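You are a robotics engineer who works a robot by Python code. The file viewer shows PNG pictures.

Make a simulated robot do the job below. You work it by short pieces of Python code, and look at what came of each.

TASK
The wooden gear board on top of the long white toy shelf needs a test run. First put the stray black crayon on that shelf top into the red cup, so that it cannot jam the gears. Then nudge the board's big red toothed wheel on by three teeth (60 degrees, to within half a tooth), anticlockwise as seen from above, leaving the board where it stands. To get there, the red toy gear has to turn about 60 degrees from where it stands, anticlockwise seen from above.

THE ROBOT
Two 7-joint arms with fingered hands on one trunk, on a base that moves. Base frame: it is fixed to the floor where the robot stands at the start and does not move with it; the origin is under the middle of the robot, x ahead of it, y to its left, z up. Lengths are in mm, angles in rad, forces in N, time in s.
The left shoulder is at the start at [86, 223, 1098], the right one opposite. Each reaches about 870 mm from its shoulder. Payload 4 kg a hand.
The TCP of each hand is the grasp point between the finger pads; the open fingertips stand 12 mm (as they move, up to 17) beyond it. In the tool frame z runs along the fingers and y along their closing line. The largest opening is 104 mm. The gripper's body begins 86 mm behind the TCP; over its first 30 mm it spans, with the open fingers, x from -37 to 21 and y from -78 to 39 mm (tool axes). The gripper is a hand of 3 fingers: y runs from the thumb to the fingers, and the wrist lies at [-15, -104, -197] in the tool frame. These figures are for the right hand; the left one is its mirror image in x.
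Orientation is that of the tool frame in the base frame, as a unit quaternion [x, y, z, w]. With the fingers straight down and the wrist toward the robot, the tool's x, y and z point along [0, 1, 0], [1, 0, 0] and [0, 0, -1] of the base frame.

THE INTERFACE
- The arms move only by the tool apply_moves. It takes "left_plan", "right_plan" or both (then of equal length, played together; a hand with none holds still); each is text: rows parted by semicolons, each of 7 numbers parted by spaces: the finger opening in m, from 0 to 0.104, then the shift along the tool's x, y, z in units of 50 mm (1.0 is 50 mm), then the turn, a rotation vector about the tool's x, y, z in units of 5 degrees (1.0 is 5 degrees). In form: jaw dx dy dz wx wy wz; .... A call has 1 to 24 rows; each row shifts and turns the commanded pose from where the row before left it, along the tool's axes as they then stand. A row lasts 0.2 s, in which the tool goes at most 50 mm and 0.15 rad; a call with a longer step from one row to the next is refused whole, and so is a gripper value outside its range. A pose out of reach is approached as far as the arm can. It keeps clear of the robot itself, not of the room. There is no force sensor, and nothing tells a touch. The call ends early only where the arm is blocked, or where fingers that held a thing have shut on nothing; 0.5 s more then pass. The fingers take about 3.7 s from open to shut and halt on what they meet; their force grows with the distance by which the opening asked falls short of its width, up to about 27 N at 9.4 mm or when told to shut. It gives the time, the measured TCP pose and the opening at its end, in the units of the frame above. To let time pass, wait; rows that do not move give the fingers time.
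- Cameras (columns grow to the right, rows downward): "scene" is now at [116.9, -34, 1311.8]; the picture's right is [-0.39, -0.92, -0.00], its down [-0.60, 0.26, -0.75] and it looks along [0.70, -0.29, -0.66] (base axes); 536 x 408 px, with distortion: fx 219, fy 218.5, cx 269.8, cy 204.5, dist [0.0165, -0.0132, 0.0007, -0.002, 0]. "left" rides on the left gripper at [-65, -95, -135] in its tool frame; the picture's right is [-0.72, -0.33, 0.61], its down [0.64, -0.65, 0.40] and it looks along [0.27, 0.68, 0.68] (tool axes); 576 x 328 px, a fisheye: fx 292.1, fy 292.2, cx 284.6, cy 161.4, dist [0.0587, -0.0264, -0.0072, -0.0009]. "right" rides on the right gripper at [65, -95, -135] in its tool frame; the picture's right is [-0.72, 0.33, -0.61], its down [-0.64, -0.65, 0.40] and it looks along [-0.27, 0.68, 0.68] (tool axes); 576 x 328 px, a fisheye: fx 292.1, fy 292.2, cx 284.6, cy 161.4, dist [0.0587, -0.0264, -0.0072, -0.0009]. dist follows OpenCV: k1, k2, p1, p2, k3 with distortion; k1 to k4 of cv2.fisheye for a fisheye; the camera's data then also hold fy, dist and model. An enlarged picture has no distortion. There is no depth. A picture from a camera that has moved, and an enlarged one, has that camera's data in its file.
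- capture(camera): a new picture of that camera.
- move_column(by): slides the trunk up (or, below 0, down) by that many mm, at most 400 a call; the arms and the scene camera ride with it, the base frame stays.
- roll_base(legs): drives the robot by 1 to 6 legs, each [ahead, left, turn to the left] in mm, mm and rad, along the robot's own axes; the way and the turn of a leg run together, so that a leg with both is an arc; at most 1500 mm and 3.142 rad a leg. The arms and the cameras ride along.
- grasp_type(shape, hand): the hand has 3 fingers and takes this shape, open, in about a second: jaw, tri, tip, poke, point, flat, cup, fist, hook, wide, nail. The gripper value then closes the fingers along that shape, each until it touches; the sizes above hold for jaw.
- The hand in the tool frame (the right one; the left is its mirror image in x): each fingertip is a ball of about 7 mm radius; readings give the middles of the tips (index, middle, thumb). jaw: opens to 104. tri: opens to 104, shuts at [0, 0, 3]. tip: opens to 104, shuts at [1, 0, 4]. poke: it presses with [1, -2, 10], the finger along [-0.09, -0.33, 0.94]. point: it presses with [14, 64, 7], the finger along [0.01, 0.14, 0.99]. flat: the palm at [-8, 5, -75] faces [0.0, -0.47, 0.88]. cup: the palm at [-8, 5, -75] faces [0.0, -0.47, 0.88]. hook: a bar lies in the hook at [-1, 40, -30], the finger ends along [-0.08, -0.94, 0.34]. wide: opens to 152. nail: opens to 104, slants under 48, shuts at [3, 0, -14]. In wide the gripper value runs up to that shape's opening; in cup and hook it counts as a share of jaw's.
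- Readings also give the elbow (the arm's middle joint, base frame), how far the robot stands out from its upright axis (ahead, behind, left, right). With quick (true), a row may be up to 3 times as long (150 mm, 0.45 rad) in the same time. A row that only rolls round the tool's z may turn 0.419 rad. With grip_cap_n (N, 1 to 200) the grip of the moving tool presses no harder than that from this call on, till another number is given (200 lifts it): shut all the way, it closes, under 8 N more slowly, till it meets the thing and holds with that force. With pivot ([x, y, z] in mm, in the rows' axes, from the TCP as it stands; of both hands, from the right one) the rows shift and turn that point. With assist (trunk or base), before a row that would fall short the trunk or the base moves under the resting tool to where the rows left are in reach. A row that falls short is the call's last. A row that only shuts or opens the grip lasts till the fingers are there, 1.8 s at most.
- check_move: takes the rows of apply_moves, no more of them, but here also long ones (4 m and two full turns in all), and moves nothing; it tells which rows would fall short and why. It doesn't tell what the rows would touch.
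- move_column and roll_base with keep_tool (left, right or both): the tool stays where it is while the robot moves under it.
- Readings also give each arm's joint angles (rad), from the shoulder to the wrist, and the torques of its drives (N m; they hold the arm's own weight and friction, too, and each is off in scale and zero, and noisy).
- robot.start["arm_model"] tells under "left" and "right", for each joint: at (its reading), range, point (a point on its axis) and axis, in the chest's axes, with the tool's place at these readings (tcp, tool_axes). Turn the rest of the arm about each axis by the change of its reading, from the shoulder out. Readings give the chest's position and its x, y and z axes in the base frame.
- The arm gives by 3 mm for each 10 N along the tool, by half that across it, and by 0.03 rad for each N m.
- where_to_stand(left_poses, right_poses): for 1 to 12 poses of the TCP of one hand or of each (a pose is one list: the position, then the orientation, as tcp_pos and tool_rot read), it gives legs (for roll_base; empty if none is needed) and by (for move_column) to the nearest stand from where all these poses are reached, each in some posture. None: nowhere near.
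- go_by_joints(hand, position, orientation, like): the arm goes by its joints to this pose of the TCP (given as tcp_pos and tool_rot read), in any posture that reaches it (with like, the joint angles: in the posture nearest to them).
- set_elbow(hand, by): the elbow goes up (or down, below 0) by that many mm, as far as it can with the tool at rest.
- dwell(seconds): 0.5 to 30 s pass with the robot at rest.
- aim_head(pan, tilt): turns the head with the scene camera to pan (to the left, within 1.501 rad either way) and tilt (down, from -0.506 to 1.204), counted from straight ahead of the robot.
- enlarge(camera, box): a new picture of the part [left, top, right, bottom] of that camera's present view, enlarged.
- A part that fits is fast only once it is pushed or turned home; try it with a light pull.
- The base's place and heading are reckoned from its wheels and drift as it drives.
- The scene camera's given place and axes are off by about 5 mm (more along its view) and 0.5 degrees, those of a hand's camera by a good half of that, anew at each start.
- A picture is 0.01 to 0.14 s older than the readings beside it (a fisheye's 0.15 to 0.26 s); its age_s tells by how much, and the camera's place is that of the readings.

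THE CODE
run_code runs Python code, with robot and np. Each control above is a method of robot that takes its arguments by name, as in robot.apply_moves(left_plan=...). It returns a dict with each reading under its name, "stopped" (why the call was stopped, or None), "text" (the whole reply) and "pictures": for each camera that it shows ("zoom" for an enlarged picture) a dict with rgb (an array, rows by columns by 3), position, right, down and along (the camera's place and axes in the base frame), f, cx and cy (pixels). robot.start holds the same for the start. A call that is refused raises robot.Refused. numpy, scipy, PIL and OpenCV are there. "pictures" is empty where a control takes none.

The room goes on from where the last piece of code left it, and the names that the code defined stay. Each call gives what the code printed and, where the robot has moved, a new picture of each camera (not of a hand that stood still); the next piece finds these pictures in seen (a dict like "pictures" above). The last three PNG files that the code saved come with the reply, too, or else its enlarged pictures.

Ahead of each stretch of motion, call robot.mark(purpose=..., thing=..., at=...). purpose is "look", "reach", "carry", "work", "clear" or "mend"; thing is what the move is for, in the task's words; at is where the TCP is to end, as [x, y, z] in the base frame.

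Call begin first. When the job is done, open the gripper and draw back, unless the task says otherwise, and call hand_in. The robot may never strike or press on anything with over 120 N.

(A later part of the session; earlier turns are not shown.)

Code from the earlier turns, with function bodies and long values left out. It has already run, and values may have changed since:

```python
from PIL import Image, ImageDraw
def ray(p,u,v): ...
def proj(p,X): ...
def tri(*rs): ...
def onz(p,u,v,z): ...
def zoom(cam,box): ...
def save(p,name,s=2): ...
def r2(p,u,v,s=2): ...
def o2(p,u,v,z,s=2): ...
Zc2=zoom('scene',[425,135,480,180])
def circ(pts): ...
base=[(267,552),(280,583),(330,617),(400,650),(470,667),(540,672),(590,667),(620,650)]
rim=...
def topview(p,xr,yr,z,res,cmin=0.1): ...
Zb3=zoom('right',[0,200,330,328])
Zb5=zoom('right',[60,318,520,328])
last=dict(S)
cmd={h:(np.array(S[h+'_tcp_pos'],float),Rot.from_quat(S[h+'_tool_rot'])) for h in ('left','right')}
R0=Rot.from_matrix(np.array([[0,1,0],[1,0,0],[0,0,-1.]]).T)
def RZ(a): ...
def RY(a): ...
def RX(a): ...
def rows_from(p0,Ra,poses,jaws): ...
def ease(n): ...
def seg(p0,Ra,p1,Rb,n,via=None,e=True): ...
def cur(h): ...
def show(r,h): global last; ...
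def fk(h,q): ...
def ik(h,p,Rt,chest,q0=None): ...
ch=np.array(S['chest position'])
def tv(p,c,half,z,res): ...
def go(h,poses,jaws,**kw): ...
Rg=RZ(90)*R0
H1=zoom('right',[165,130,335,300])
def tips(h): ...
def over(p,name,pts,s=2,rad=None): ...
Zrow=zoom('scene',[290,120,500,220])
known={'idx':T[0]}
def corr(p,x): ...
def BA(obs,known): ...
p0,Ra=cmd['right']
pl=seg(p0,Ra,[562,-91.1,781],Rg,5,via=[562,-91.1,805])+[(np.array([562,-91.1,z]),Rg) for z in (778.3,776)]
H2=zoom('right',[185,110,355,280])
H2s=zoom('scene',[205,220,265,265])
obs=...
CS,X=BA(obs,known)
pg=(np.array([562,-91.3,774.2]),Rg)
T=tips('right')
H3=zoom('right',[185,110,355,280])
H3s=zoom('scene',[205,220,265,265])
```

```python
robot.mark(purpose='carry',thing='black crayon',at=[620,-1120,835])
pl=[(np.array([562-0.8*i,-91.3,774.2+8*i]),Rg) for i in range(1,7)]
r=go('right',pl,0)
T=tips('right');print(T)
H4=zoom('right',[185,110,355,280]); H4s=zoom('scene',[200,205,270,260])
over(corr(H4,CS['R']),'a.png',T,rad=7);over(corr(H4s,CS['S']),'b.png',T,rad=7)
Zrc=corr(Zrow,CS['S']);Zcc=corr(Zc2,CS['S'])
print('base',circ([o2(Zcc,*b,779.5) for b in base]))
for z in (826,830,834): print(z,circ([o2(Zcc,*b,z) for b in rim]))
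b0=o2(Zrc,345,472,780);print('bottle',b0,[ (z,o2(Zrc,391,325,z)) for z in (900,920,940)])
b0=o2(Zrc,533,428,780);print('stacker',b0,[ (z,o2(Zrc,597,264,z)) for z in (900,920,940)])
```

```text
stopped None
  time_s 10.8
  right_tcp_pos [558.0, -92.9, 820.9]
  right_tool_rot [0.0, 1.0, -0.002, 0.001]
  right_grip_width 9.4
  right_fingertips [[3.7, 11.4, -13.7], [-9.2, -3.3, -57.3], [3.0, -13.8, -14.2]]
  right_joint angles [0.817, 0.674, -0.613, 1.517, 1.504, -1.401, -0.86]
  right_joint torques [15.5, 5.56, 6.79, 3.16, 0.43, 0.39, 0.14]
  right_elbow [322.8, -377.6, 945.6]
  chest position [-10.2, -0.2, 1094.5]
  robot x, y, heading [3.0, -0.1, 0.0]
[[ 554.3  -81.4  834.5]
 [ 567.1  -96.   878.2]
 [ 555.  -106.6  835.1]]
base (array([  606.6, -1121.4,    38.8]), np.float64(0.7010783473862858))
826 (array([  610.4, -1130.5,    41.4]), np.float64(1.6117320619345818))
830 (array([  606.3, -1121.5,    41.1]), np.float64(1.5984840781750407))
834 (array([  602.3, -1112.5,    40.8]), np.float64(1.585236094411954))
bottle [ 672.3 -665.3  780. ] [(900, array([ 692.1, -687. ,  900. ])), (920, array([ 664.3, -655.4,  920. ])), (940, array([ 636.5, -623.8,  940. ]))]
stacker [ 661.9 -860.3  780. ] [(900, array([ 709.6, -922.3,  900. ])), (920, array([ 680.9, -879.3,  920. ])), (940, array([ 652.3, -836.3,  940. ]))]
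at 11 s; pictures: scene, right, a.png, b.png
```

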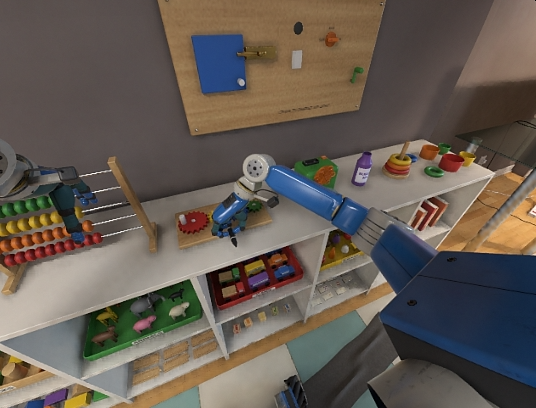

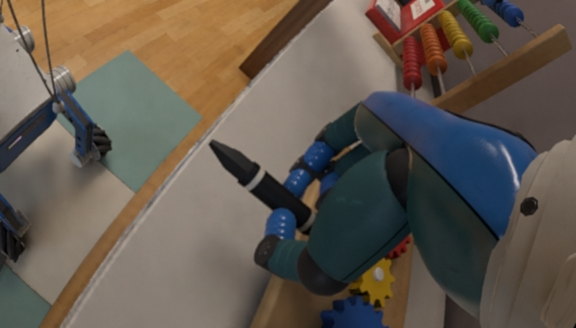

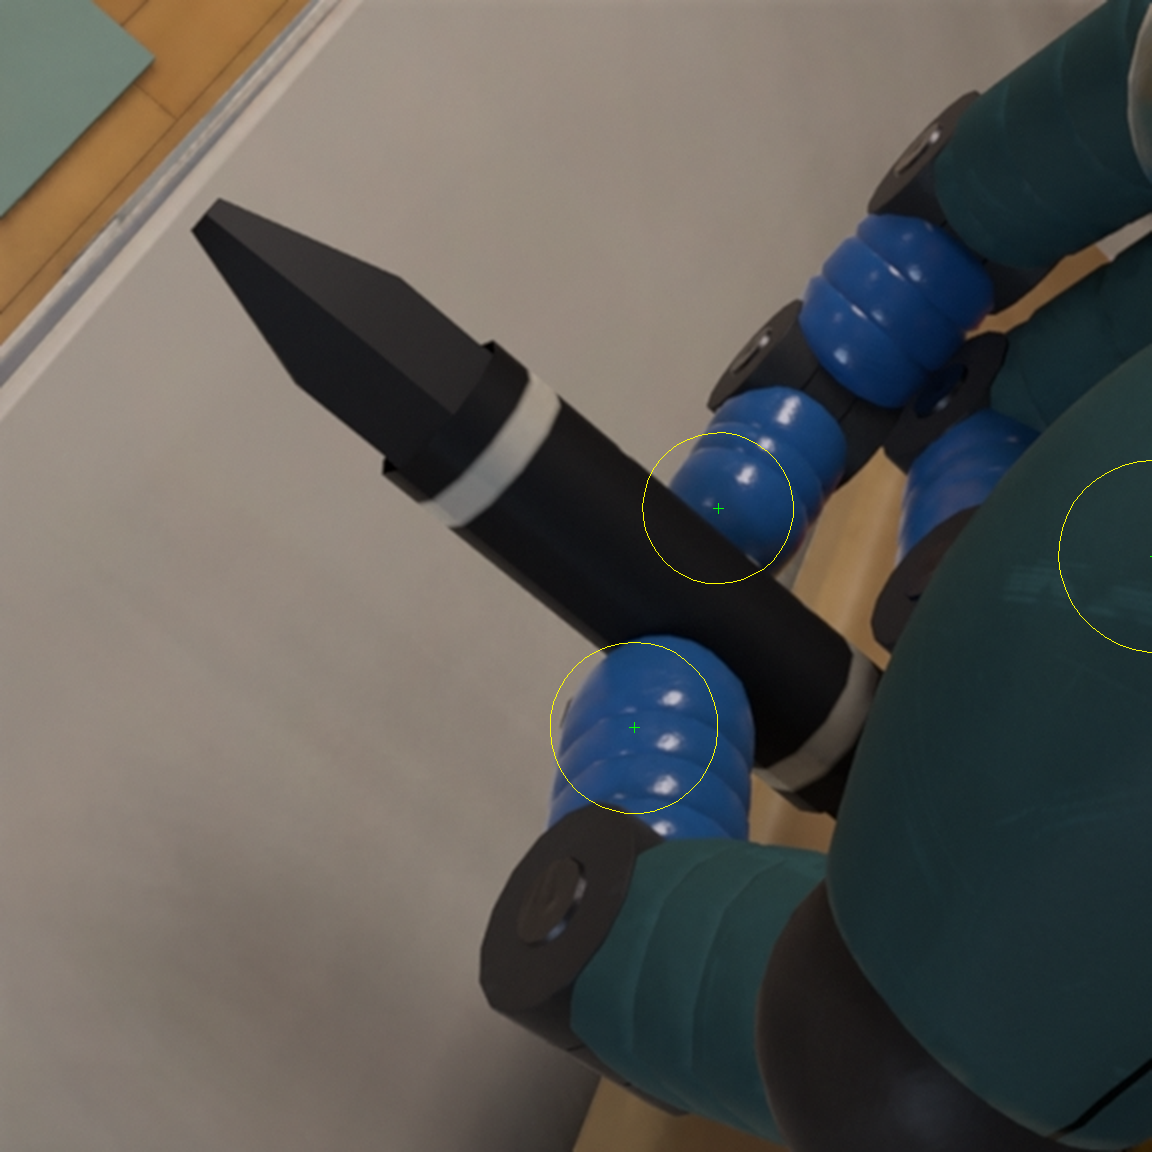

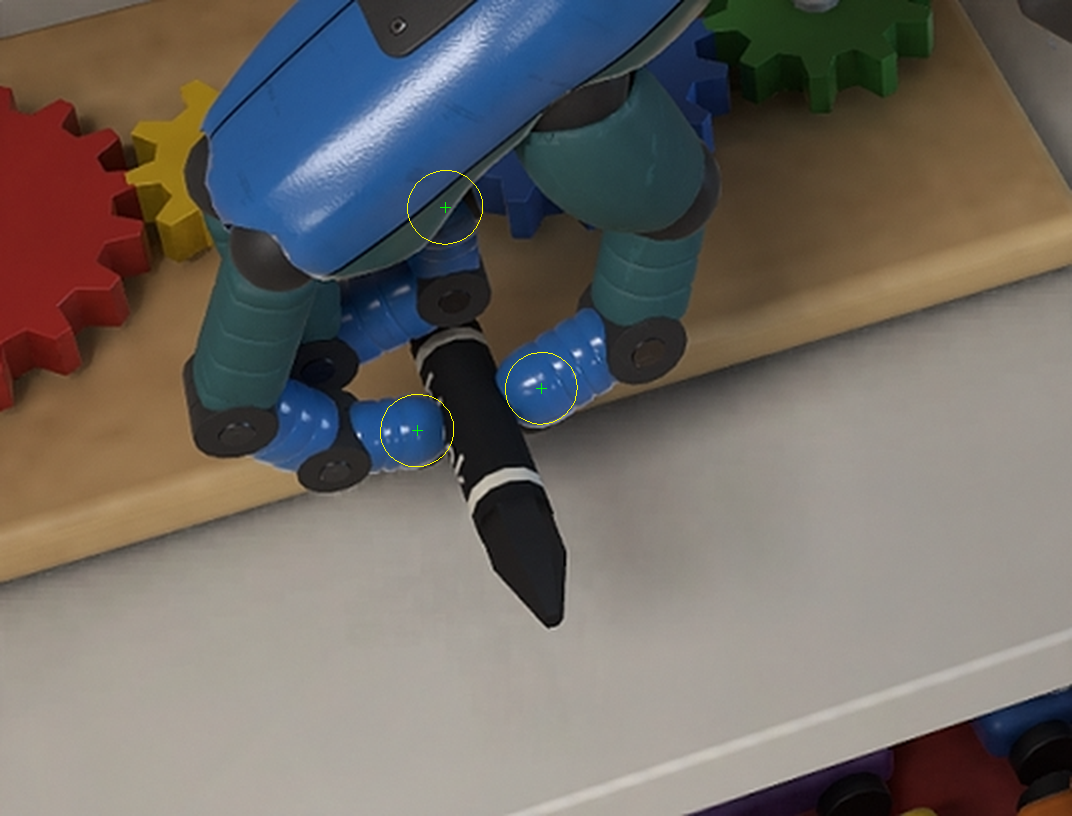

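```python
Rc=RZ(30)*R0*RY(-60)
p0,Ra=cmd['right']
plA=seg(p0,Ra,[560,-600,975],Rc,20,via=[520,-170,1010])
print(robot.check_move(right_plan=rows_from(p0,Ra,plA+seg([560,-600,975],Rc,[618,-668,835],Rc,4),0))['text'])
q=np.array(last['right_joint angles'])
for p,R in plA[1::2]:
    q,e,pts=ik('right',p,R,ch,q);print(p,q.round(2).tolist(),round(e,1),'elbow',pts[3],'cam',p+R.apply([65,-95,-135]))
print([o2(Zb5,u,1150,0) for u in (0,300,600)],[o2(Zb3,u,1150,0) for u in (0,300,600)])
```

```text
every row is in reach
right fingertips at the last pose, as now bent (base frame): [[622.0, -650.0, 837.0], [594.0, -631.0, 870.0], [600.0, -662.0, 838.0]]
[ 552.8 -102.8  845.3] [0.8, 0.75, -0.58, 1.7, 1.45, -1.4, -0.72] 0.0 elbow [ 313.6 -398.8  955.6] cam [ 474.1 -188.8  979.1]
[ 547.7 -123.3  874.1] [0.78, 0.84, -0.54, 1.84, 1.38, -1.4, -0.59] 0.0 elbow [ 303.3 -420.3  968.3] cam [ 451.4 -195.6 1004.5]
[ 543.1 -155.3  904.3] [0.76, 0.93, -0.48, 1.98, 1.31, -1.41, -0.48] 0.0 elbow [ 287.8 -445.2  984.3] cam [ 427.8 -209.6 1027.6]
[ 540.1 -200.1  931.9] [0.71, 1.05, -0.4, 2.09, 1.23, -1.41, -0.4] 0.0 elbow [ 263.4 -472.7 1002.1] cam [ 406.7 -232.9 1044.2]
[ 539.3 -257.8  954.3] [0.61, 1.18, -0.29, 2.17, 1.16, -1.38, -0.37] 0.0 elbow [ 226.9 -500.6 1019.6] cam [ 391.1 -266.9 1051.4]
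[ 540.8 -326.3  969.8] [0.43, 1.3, -0.13, 2.2, 1.08, -1.31, -0.38] 0.0 elbow [ 180.3 -523.2 1033. ] cam [ 382.6 -311.4 1048.7]
[ 544.5 -401.5  978.2] [0.2, 1.34, 0.08, 2.17, 0.97, -1.21, -0.43] 0.0 elbow [ 135.8 -534.2 1030.8] cam [ 381.5 -364.2 1037.5]
[ 549.6 -477.4  980.5] [0.02, 1.31, 0.23, 2.09, 0.86, -1.1, -0.5] 0.0 elbow [ 103.7 -535.5 1016.7] cam [ 386.3 -420.8 1020.6]
[ 555.2 -546.4  978.6] [-0.07, 1.27, 0.31, 1.98, 0.77, -0.98, -0.57] 0.0 elbow [  86.2 -533.2 1003.5] cam [ 394.6 -474.7 1002.1]
[ 560. -600.  975.] [-0.09, 1.23, 0.33, 1.87, 0.71, -0.87, -0.61] 0.0 elbow [  80.8 -530.6  994.3] cam [ 403.  -518.1  986.2]
[array([-104.9, -530.1,    0. ]), array([ -76.5, -889.4,    0. ]), array([  -33. , -1439.4,     0. ])] [array([ -56.8, -162.4,    0. ]), array([ -29.4, -362.7,    0. ]), array([   7.5, -632.9,    0. ])]
at 11 s; pictures: scene
```

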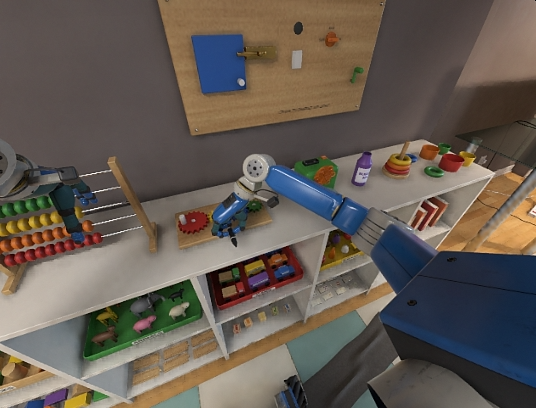

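```python
r=go('right',plA,0,grip_cap_n=7)
A1=zoom('right',[0,0,300,328]);save(A1,'a.png')
A2=zoom('right',[0,200,400,328]);save(A2,'b.png')
pr=robot.capture(camera='right')['pictures']['right']
def grid(t,x1,y1,res,step=200):
    im=Image.fromarray(t);d=ImageDraw.Draw(im)
    for x in range(-2000,2001,step): d.line([(0,(x1-x)/res),(im.width,(x1-x)/res)],fill=(255,255,0));d.text((2,(x1-x)/res),str(x))
    for y in range(-2000,2001,step): d.line([((y1-y)/res,0),((y1-y)/res,im.height)],fill=(255,255,0));d.text(((y1-y)/res,2),str(y))
    return np.array(im)
Image.fromarray(np.vstack([grid(topview(p,(-600,700),(-1800,400),0,3),700,400,3) for p in (pr,A1,A2)])).save('c.png')
```

```text
stopped None
  time_s 15.9
  right_tcp_pos [563.4, -599.5, 972.1]
  right_tool_rot [0.43, 0.751, -0.253, 0.433]
  right_grip_width 7.9
  right_fingertips [[3.2, 9.6, -13.6], [-9.2, -1.4, -57.6], [4.3, -13.8, -15.1]]
  right_joint angles [-0.08, 1.363, 0.202, 1.831, 0.696, -0.785, -0.473]
  right_joint torques [6.9, 13.86, 8.46, 1.46, -0.44, 0.6, 0.04]
  right_elbow [87.4, -539.9, 1028.7]
  chest position [-10.6, -1.1, 1093.8]
  robot x, y, heading [3.0, -0.1, 0.0]
at 16 s; pictures: scene, right, a.png, b.png, c.png
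```

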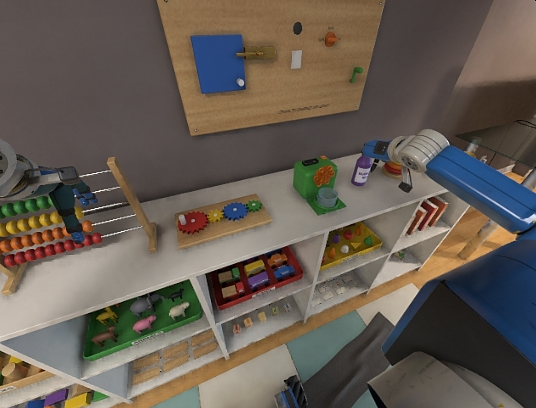

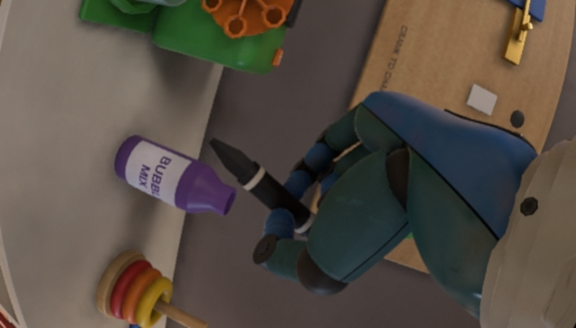

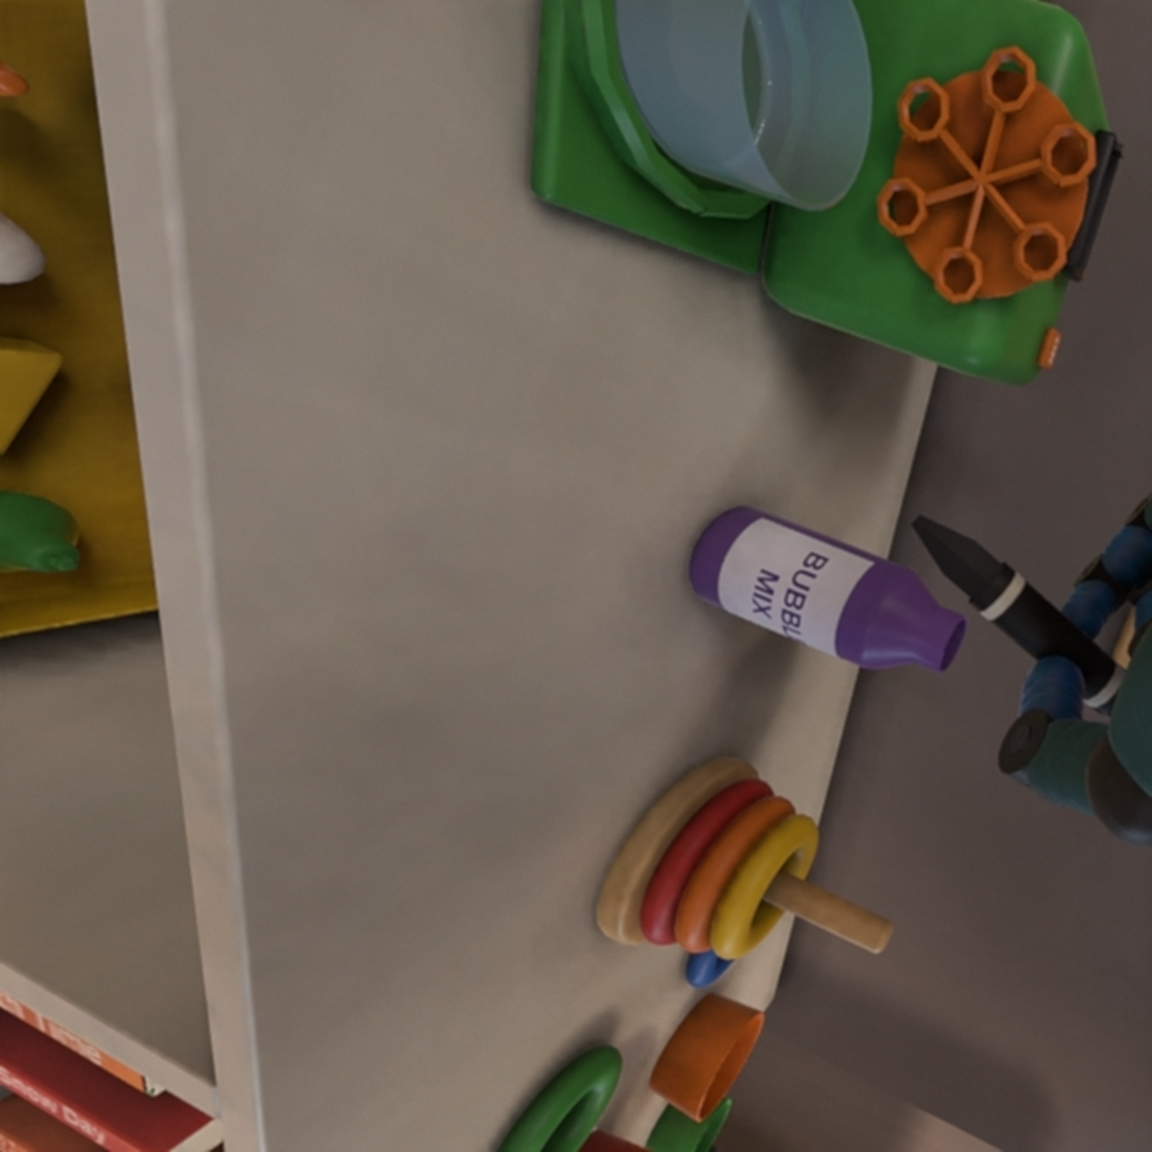

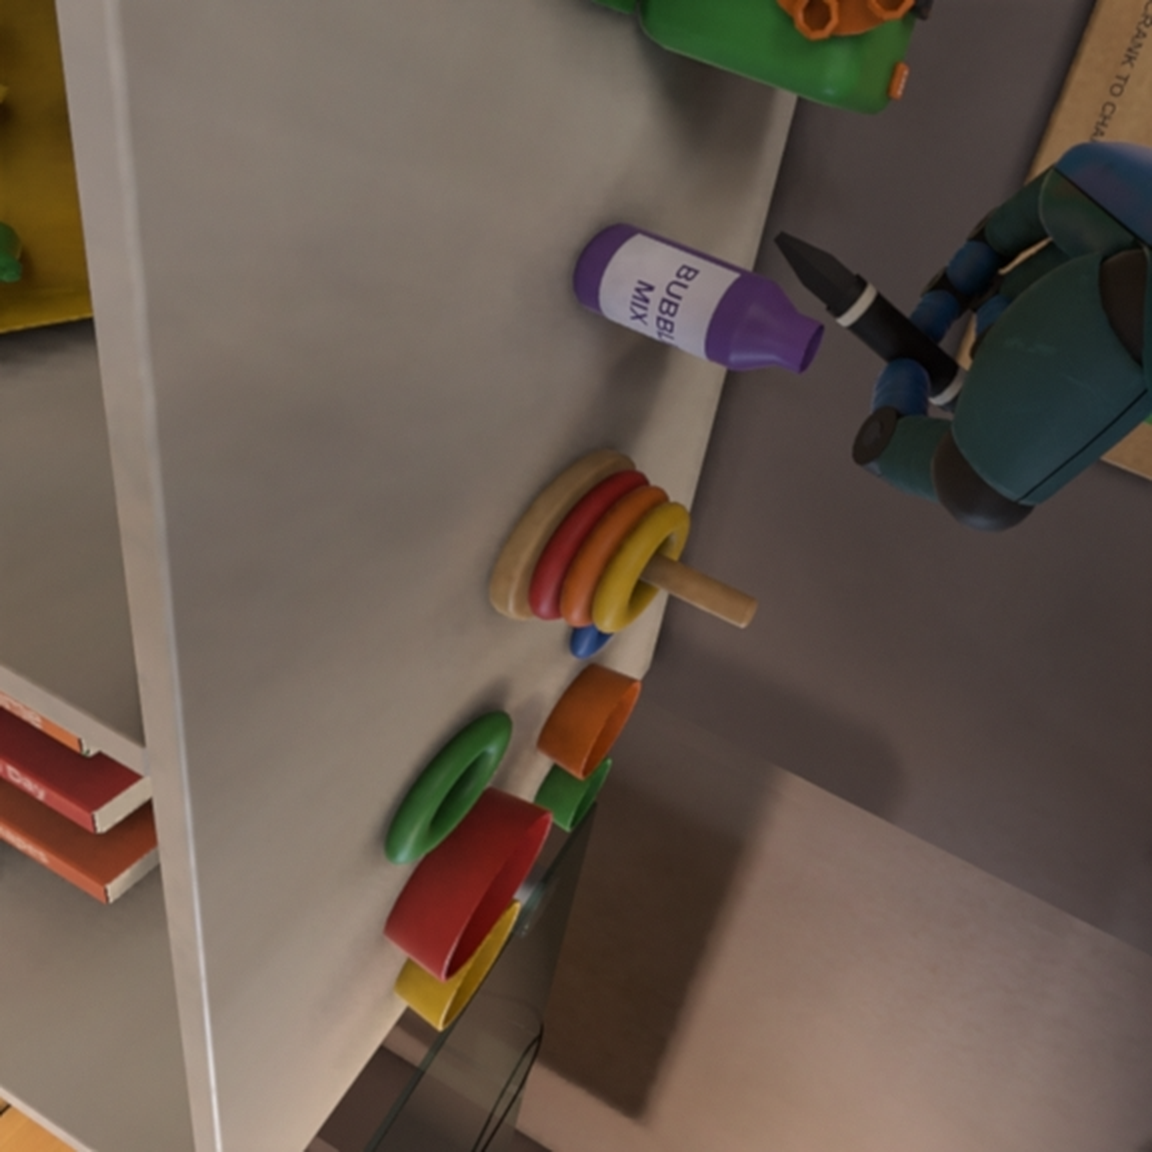

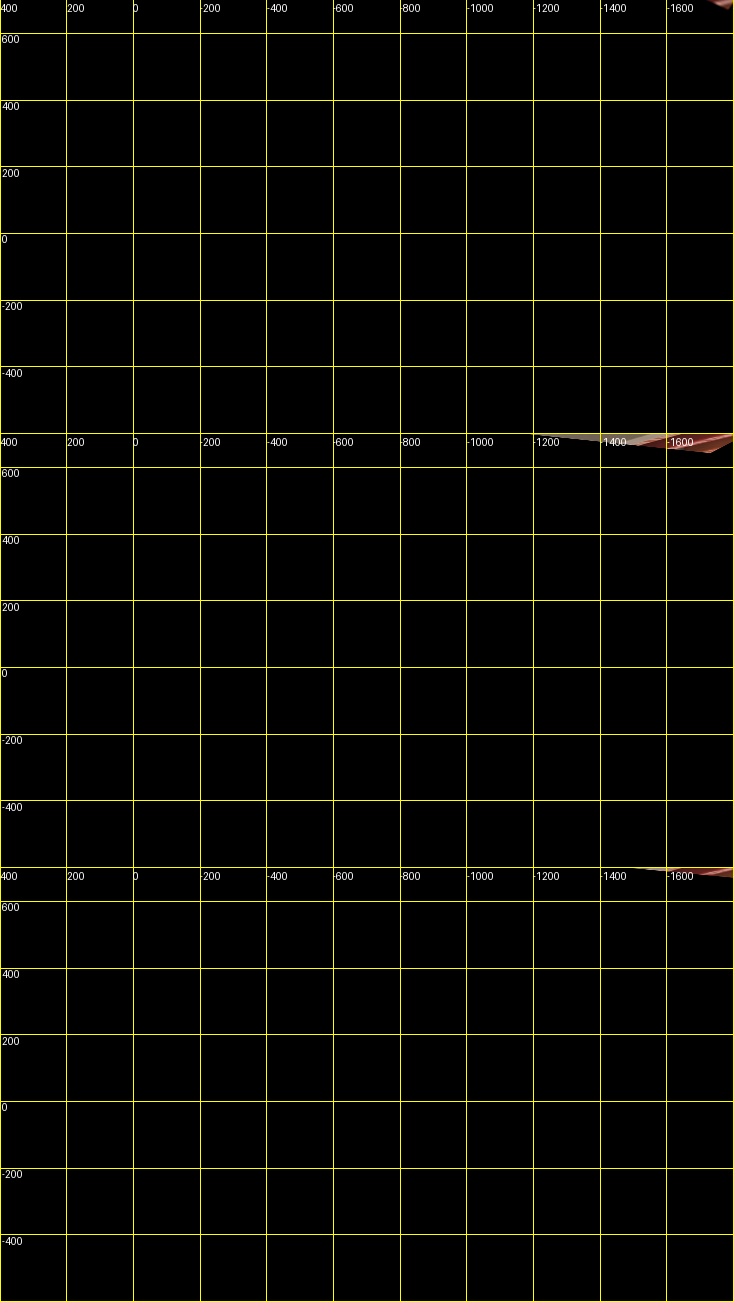

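```python
print('cup',tri(r2(corr(A2,CS['R']),497,895),r2(Zcc,550,415)))
A3=zoom('left',[450,300,540,328]);save(A3,'a.png')
A4=zoom('left',[300,322,560,328]);save(A4,'b.png')
Image.fromarray(np.vstack([grid(topview(p,(-600,700),(-1800,400),0,3),700,400,3) for p in (A3,A4)])).save('c.png')
print(robot.where_to_stand(right_poses=[[618,-1138,835,*Rc.as_quat().tolist()]],left_poses=[[690,30,832,*(RZ(10)*R0).as_quat().tolist()]])['text'])
G1s=zoom('scene',[170,205,216,240]); B1s=zoom('scene',[160,175,290,275])
```

```text
cup (array([  598. , -1107.3,   834.4]), [2.4, 2.4])
legs: [[150.0, -375.0, 0.0]]
by: -100.0
at 16 s; pictures: scene, a.png, b.png, c.png
```

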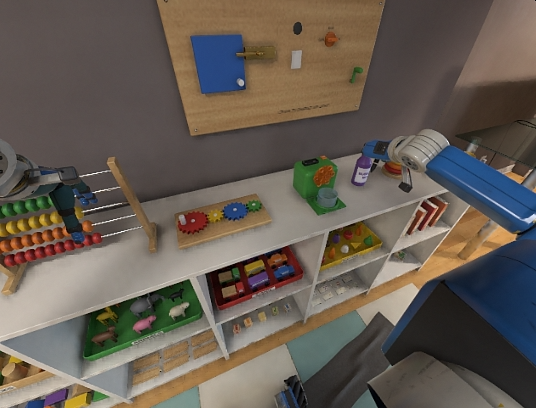

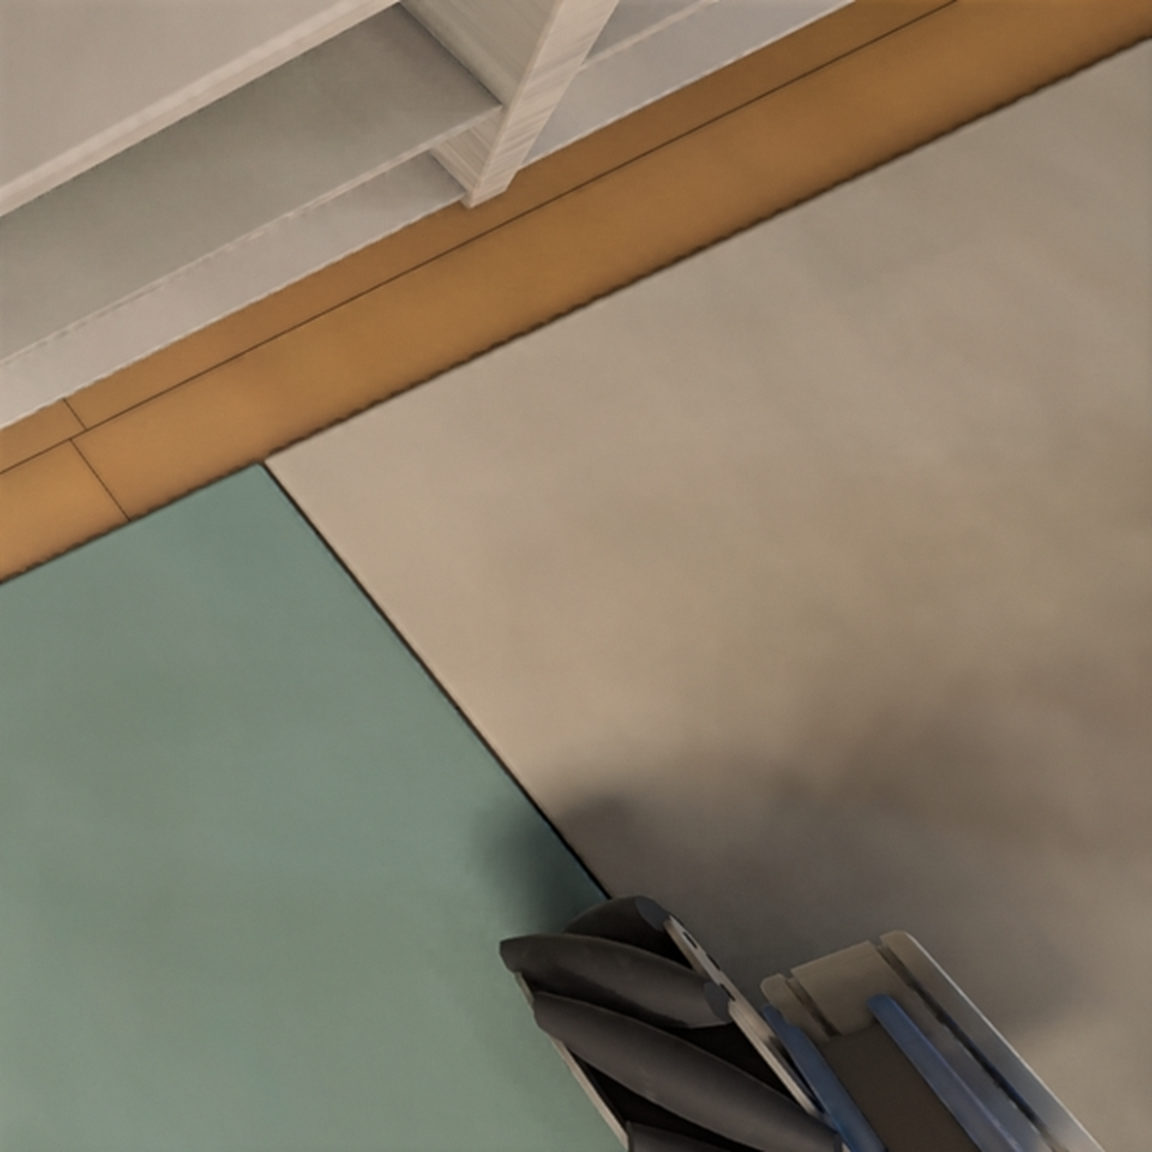

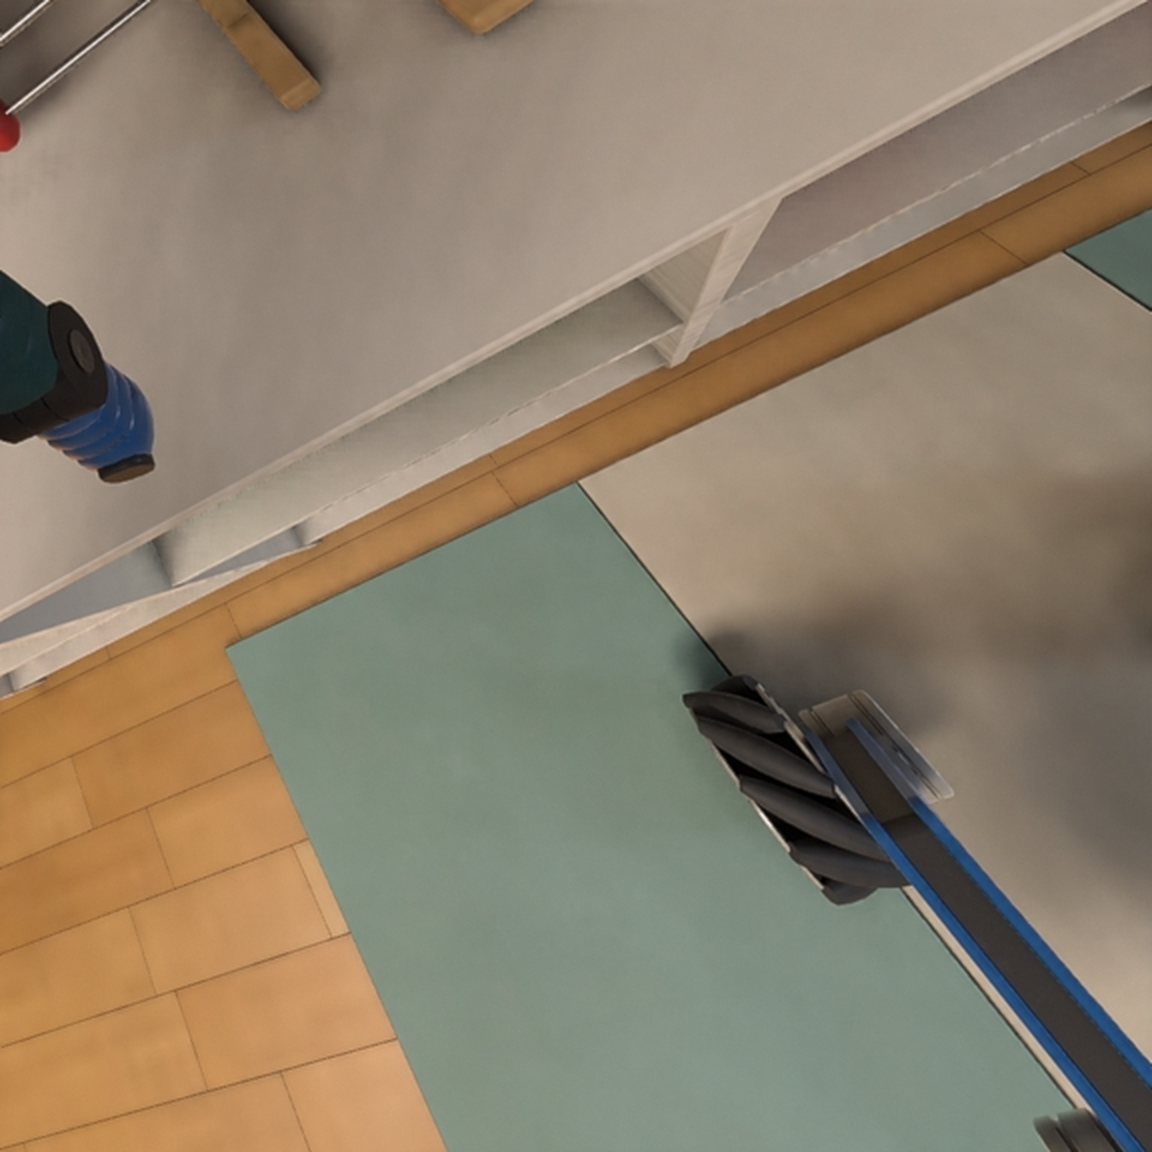

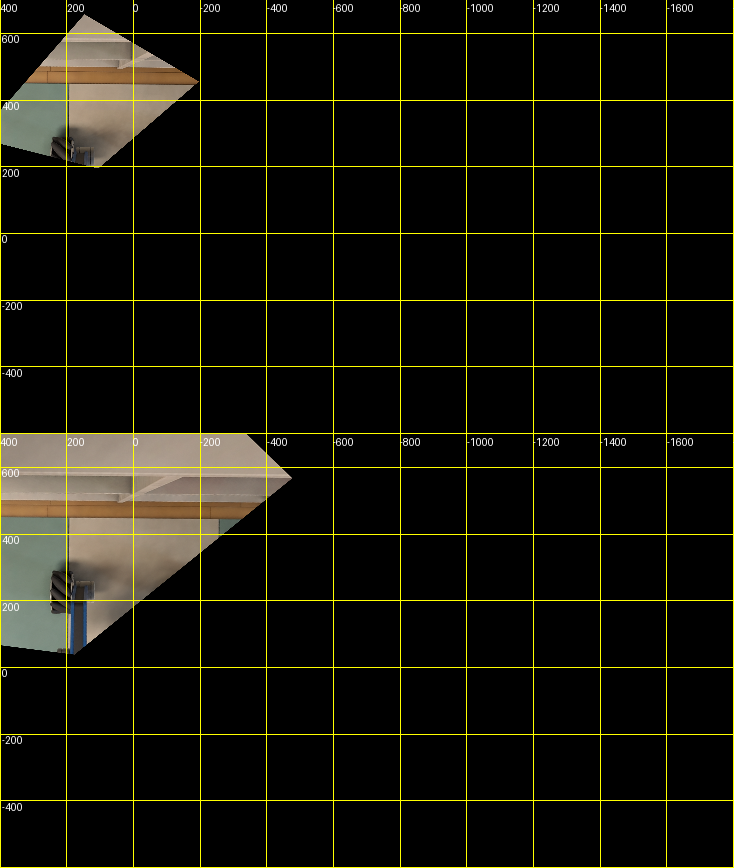

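```python
p0,Ra=cmd['left']
for dy in (450,500):
  for yaw in (0,30):
    pl=seg(p0,Ra,[700,35+dy,828],RZ(yaw)*R0,14)
    print(dy,yaw,robot.check_move(left_plan=rows_from(p0,Ra,pl,40))['text'])
```

```text
450 0 every row is in reach
left fingertips at the last pose, as now bent (base frame): [[759.0, 479.0, 823.0], [760.0, 496.0, 822.0], [642.0, 485.0, 824.0]]
450 30 every row is in reach
left fingertips at the last pose, as now bent (base frame): [[754.0, 509.0, 823.0], [747.0, 524.0, 822.0], [650.0, 456.0, 824.0]]
500 0 every row is in reach
left fingertips at the last pose, as now bent (base frame): [[759.0, 529.0, 823.0], [760.0, 546.0, 822.0], [642.0, 535.0, 824.0]]
500 30 every row is in reach
left fingertips at the last pose, as now bent (base frame): [[754.0, 559.0, 823.0], [747.0, 574.0, 822.0], [650.0, 506.0, 824.0]]
at 16 s; pictures: scene
```

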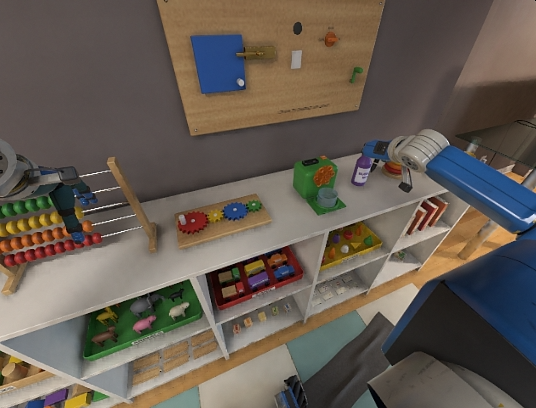

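```python
r=robot.roll_base(legs=[[0,-460,0]]); show(r,'right'); print(r['text'])
K1=zoom('right',[0,90,330,328]);save(K1,'a.png')
K1s=zoom('scene',[310,130,460,260]);save(K1s,'b.png')
Image.fromarray(np.hstack([tv(corr(p,CS[c]),(606,-1121),100,830,0.33) for p,c in ((K1s,'S'),(K1,'R'))])).save('c.png')
```

```text
stopped None
  time_s 19.1
  right_tcp_pos [568.0, -1052.8, 973.6]
  right_tool_rot [0.429, 0.752, -0.248, 0.434]
  right_grip_width 8.5
  right_fingertips [[3.2, 9.6, -13.6], [-9.2, -1.4, -57.6], [1.6, -13.5, -14.7]]
  right_joint angles [-0.08, 1.36, 0.204, 1.829, 0.696, -0.782, -0.473]
  right_joint torques [6.22, 14.08, 8.8, 1.32, -0.33, 0.73, 0.07]
  right_elbow [90.2, -994.6, 1028.7]
  chest position [-10.8, -458.8, 1094.2]
  robot x, y, heading [-2.8, -455.1, 0.01]
time_s: 19.1
left_tcp_pos: [552.1, -268.1, 1003.2]
left_tool_rot: [0.705, 0.71, 0.003, 0.0]
left_grip_width: 103.7
left_shape: jaw
left_fingertips: [[-5.8, 58.0, 2.8], [11.7, 59.3, 3.8], [0.3, -59.0, 1.9]]
left_joint angles: [0.846, 0.681, -0.227, 2.033, 0.714, -1.981, 0.707]
left_joint torques: [14.91, 8.48, 2.41, 3.7, -0.62, 0.39, 0.1]
left_elbow: [327.3, -70.2, 963.8]
right_tcp_pos: [568.0, -1052.8, 973.6]
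right_tool_rot: [0.429, 0.752, -0.248, 0.434]
right_grip_width: 8.5
right_shape: nail
right_fingertips: [[3.2, 9.6, -13.6], [-9.2, -1.4, -57.6], [1.6, -13.5, -14.7]]
right_joint angles: [-0.08, 1.36, 0.204, 1.829, 0.696, -0.782, -0.473]
right_joint torques: [6.22, 14.08, 8.8, 1.32, -0.33, 0.73, 0.07]
right_elbow: [90.2, -994.6, 1028.7]
trunk travel left (down, up): [-507.0, 433.0]
robot x, y, heading: [-2.8, -455.1, 0.01]
stands out: [629.0, 307.0, 458.0, 618.0]
chest position: [-10.8, -458.8, 1094.2]
chest axes: [[0.9999, 0.0074, 0.0106], [-0.0074, 1.0, 0.0019], [-0.0106, -0.002, 0.9999]]
head pan, tilt: [-0.398, 0.724]
at 19 s; pictures: scene, right, left, a.png, b.png, c.png
```

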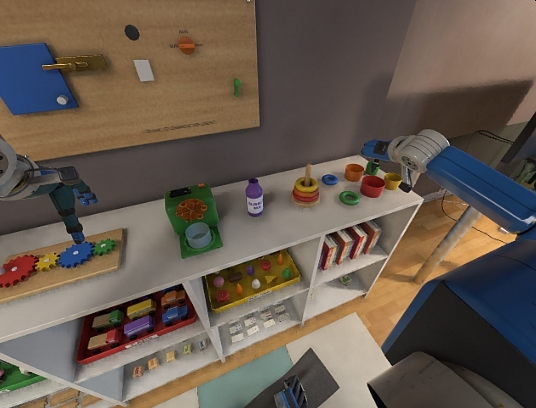

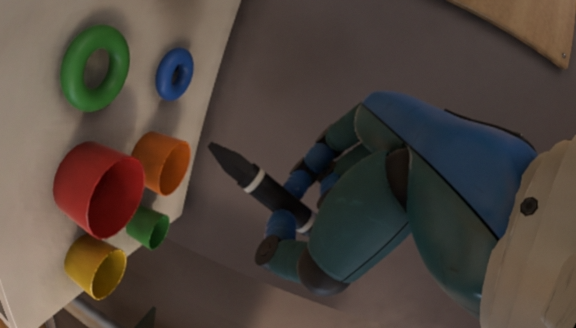

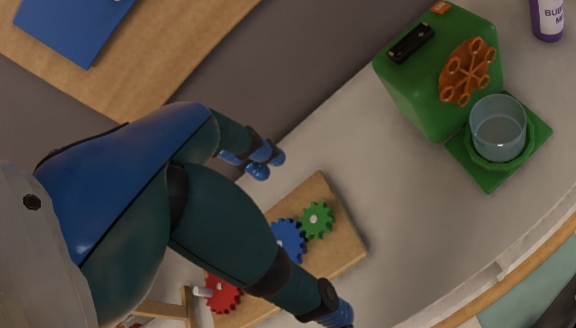

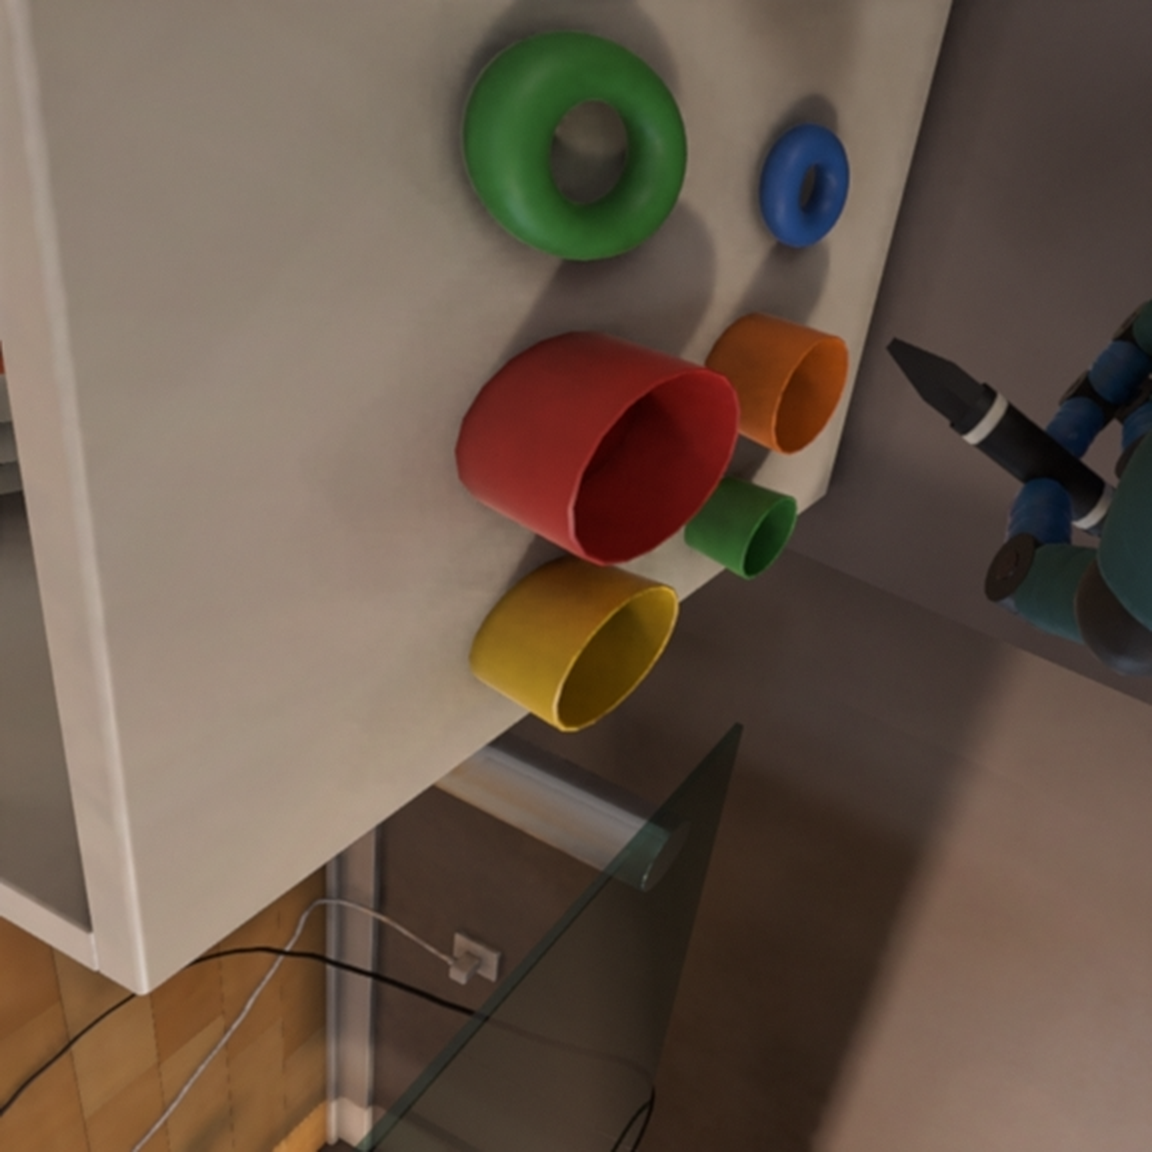

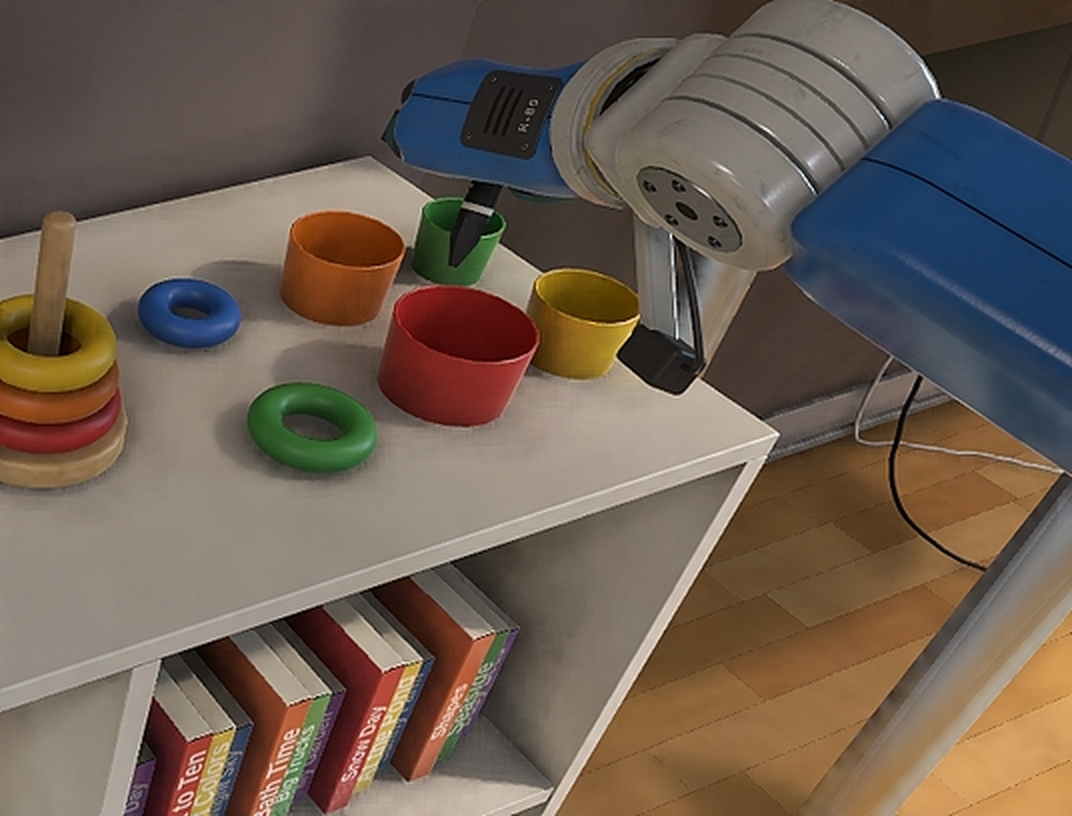

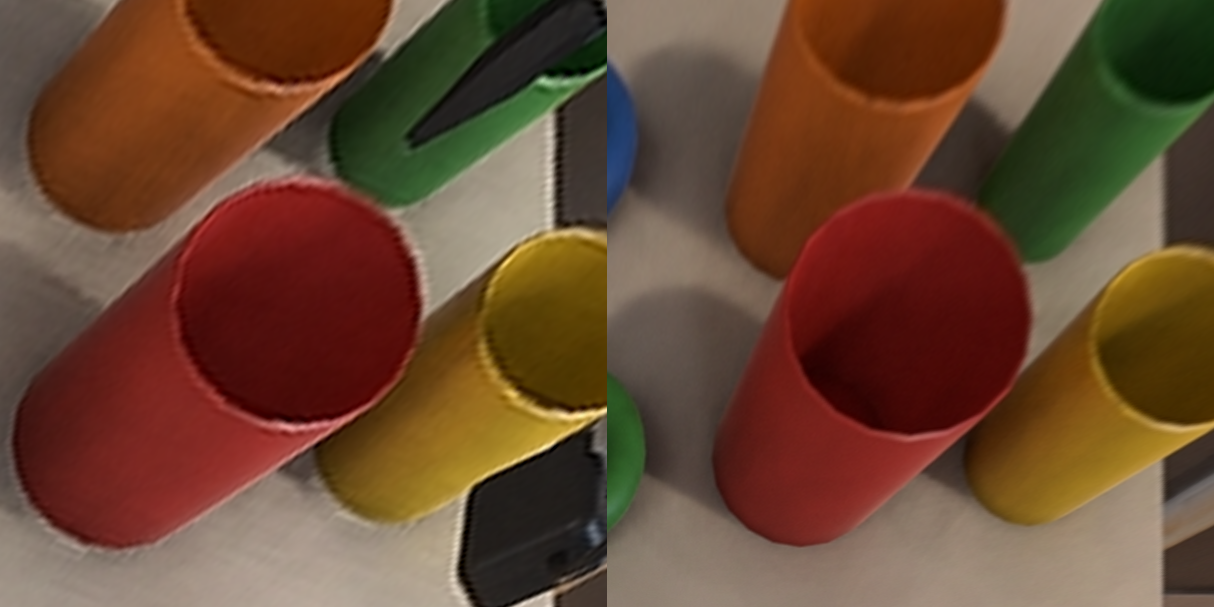

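```python
for h in ('left','right'): cmd[h]=cur(h)
tp,e=tri(r2(corr(K1,CS['R']),890,346),r2(corr(K1s,CS['S']),454,265))
p0,Ra=cmd['right'];tip_t=Ra.inv().apply(tp-p0);print(tp,e,tip_t)
tip_t=np.array([56.5,-1.5,-14.])
cup=np.array([604,-1120.5,0]);u=RZ(30).apply([0,1,0])
tipgoal=cup+19*u+[0,0,798]
pT=tipgoal-Rc.apply(tip_t);print('TCP goal',pT,'grasp pt',pT+Rc.apply([3,-2,-14]),'cam',pT+Rc.apply([65,-95,-135]))
robot.mark(purpose='carry',thing='black crayon',at=pT.round(0).tolist())
pl=seg(p0,Ra,pT+[0,0,22],Rc,10,via=pT+[-5,8,115])
r=go('right',pl,0)
K2=zoom('right',[110,70,360,320]);save(K2,'a.png')
K2s=zoom('scene',[335,150,425,220]);save(K2s,'b.png')
```

```text
[  548.5 -1021.7   929. ] [0.0, 0.0] [57.  -0.9 -9.5]
TCP goal [  616.  -1138.3   839.9] grasp pt [  607.4 -1127.5   844.3] cam [  459.  -1056.4   851.1]
stopped None
  time_s 22.3
  right_tcp_pos [615.7, -1139.7, 862.9]
  right_tool_rot [0.432, 0.75, -0.25, 0.434]
  right_grip_width 8.5
  right_fingertips [[3.2, 9.6, -13.6], [-9.2, -1.4, -57.6], [1.6, -13.5, -14.7]]
  right_joint angles [0.171, 1.223, -0.117, 1.325, 0.789, -0.435, -0.757]
  right_joint torques [8.18, 16.68, 7.69, 2.46, -0.05, 0.73, 0.05]
  right_elbow [141.1, -978.2, 987.7]
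  chest position [-11.0, -458.1, 1093.1]
  robot x, y, heading [-2.8, -454.9, 0.01]
at 22 s; pictures: scene, right, a.png, b.png
```

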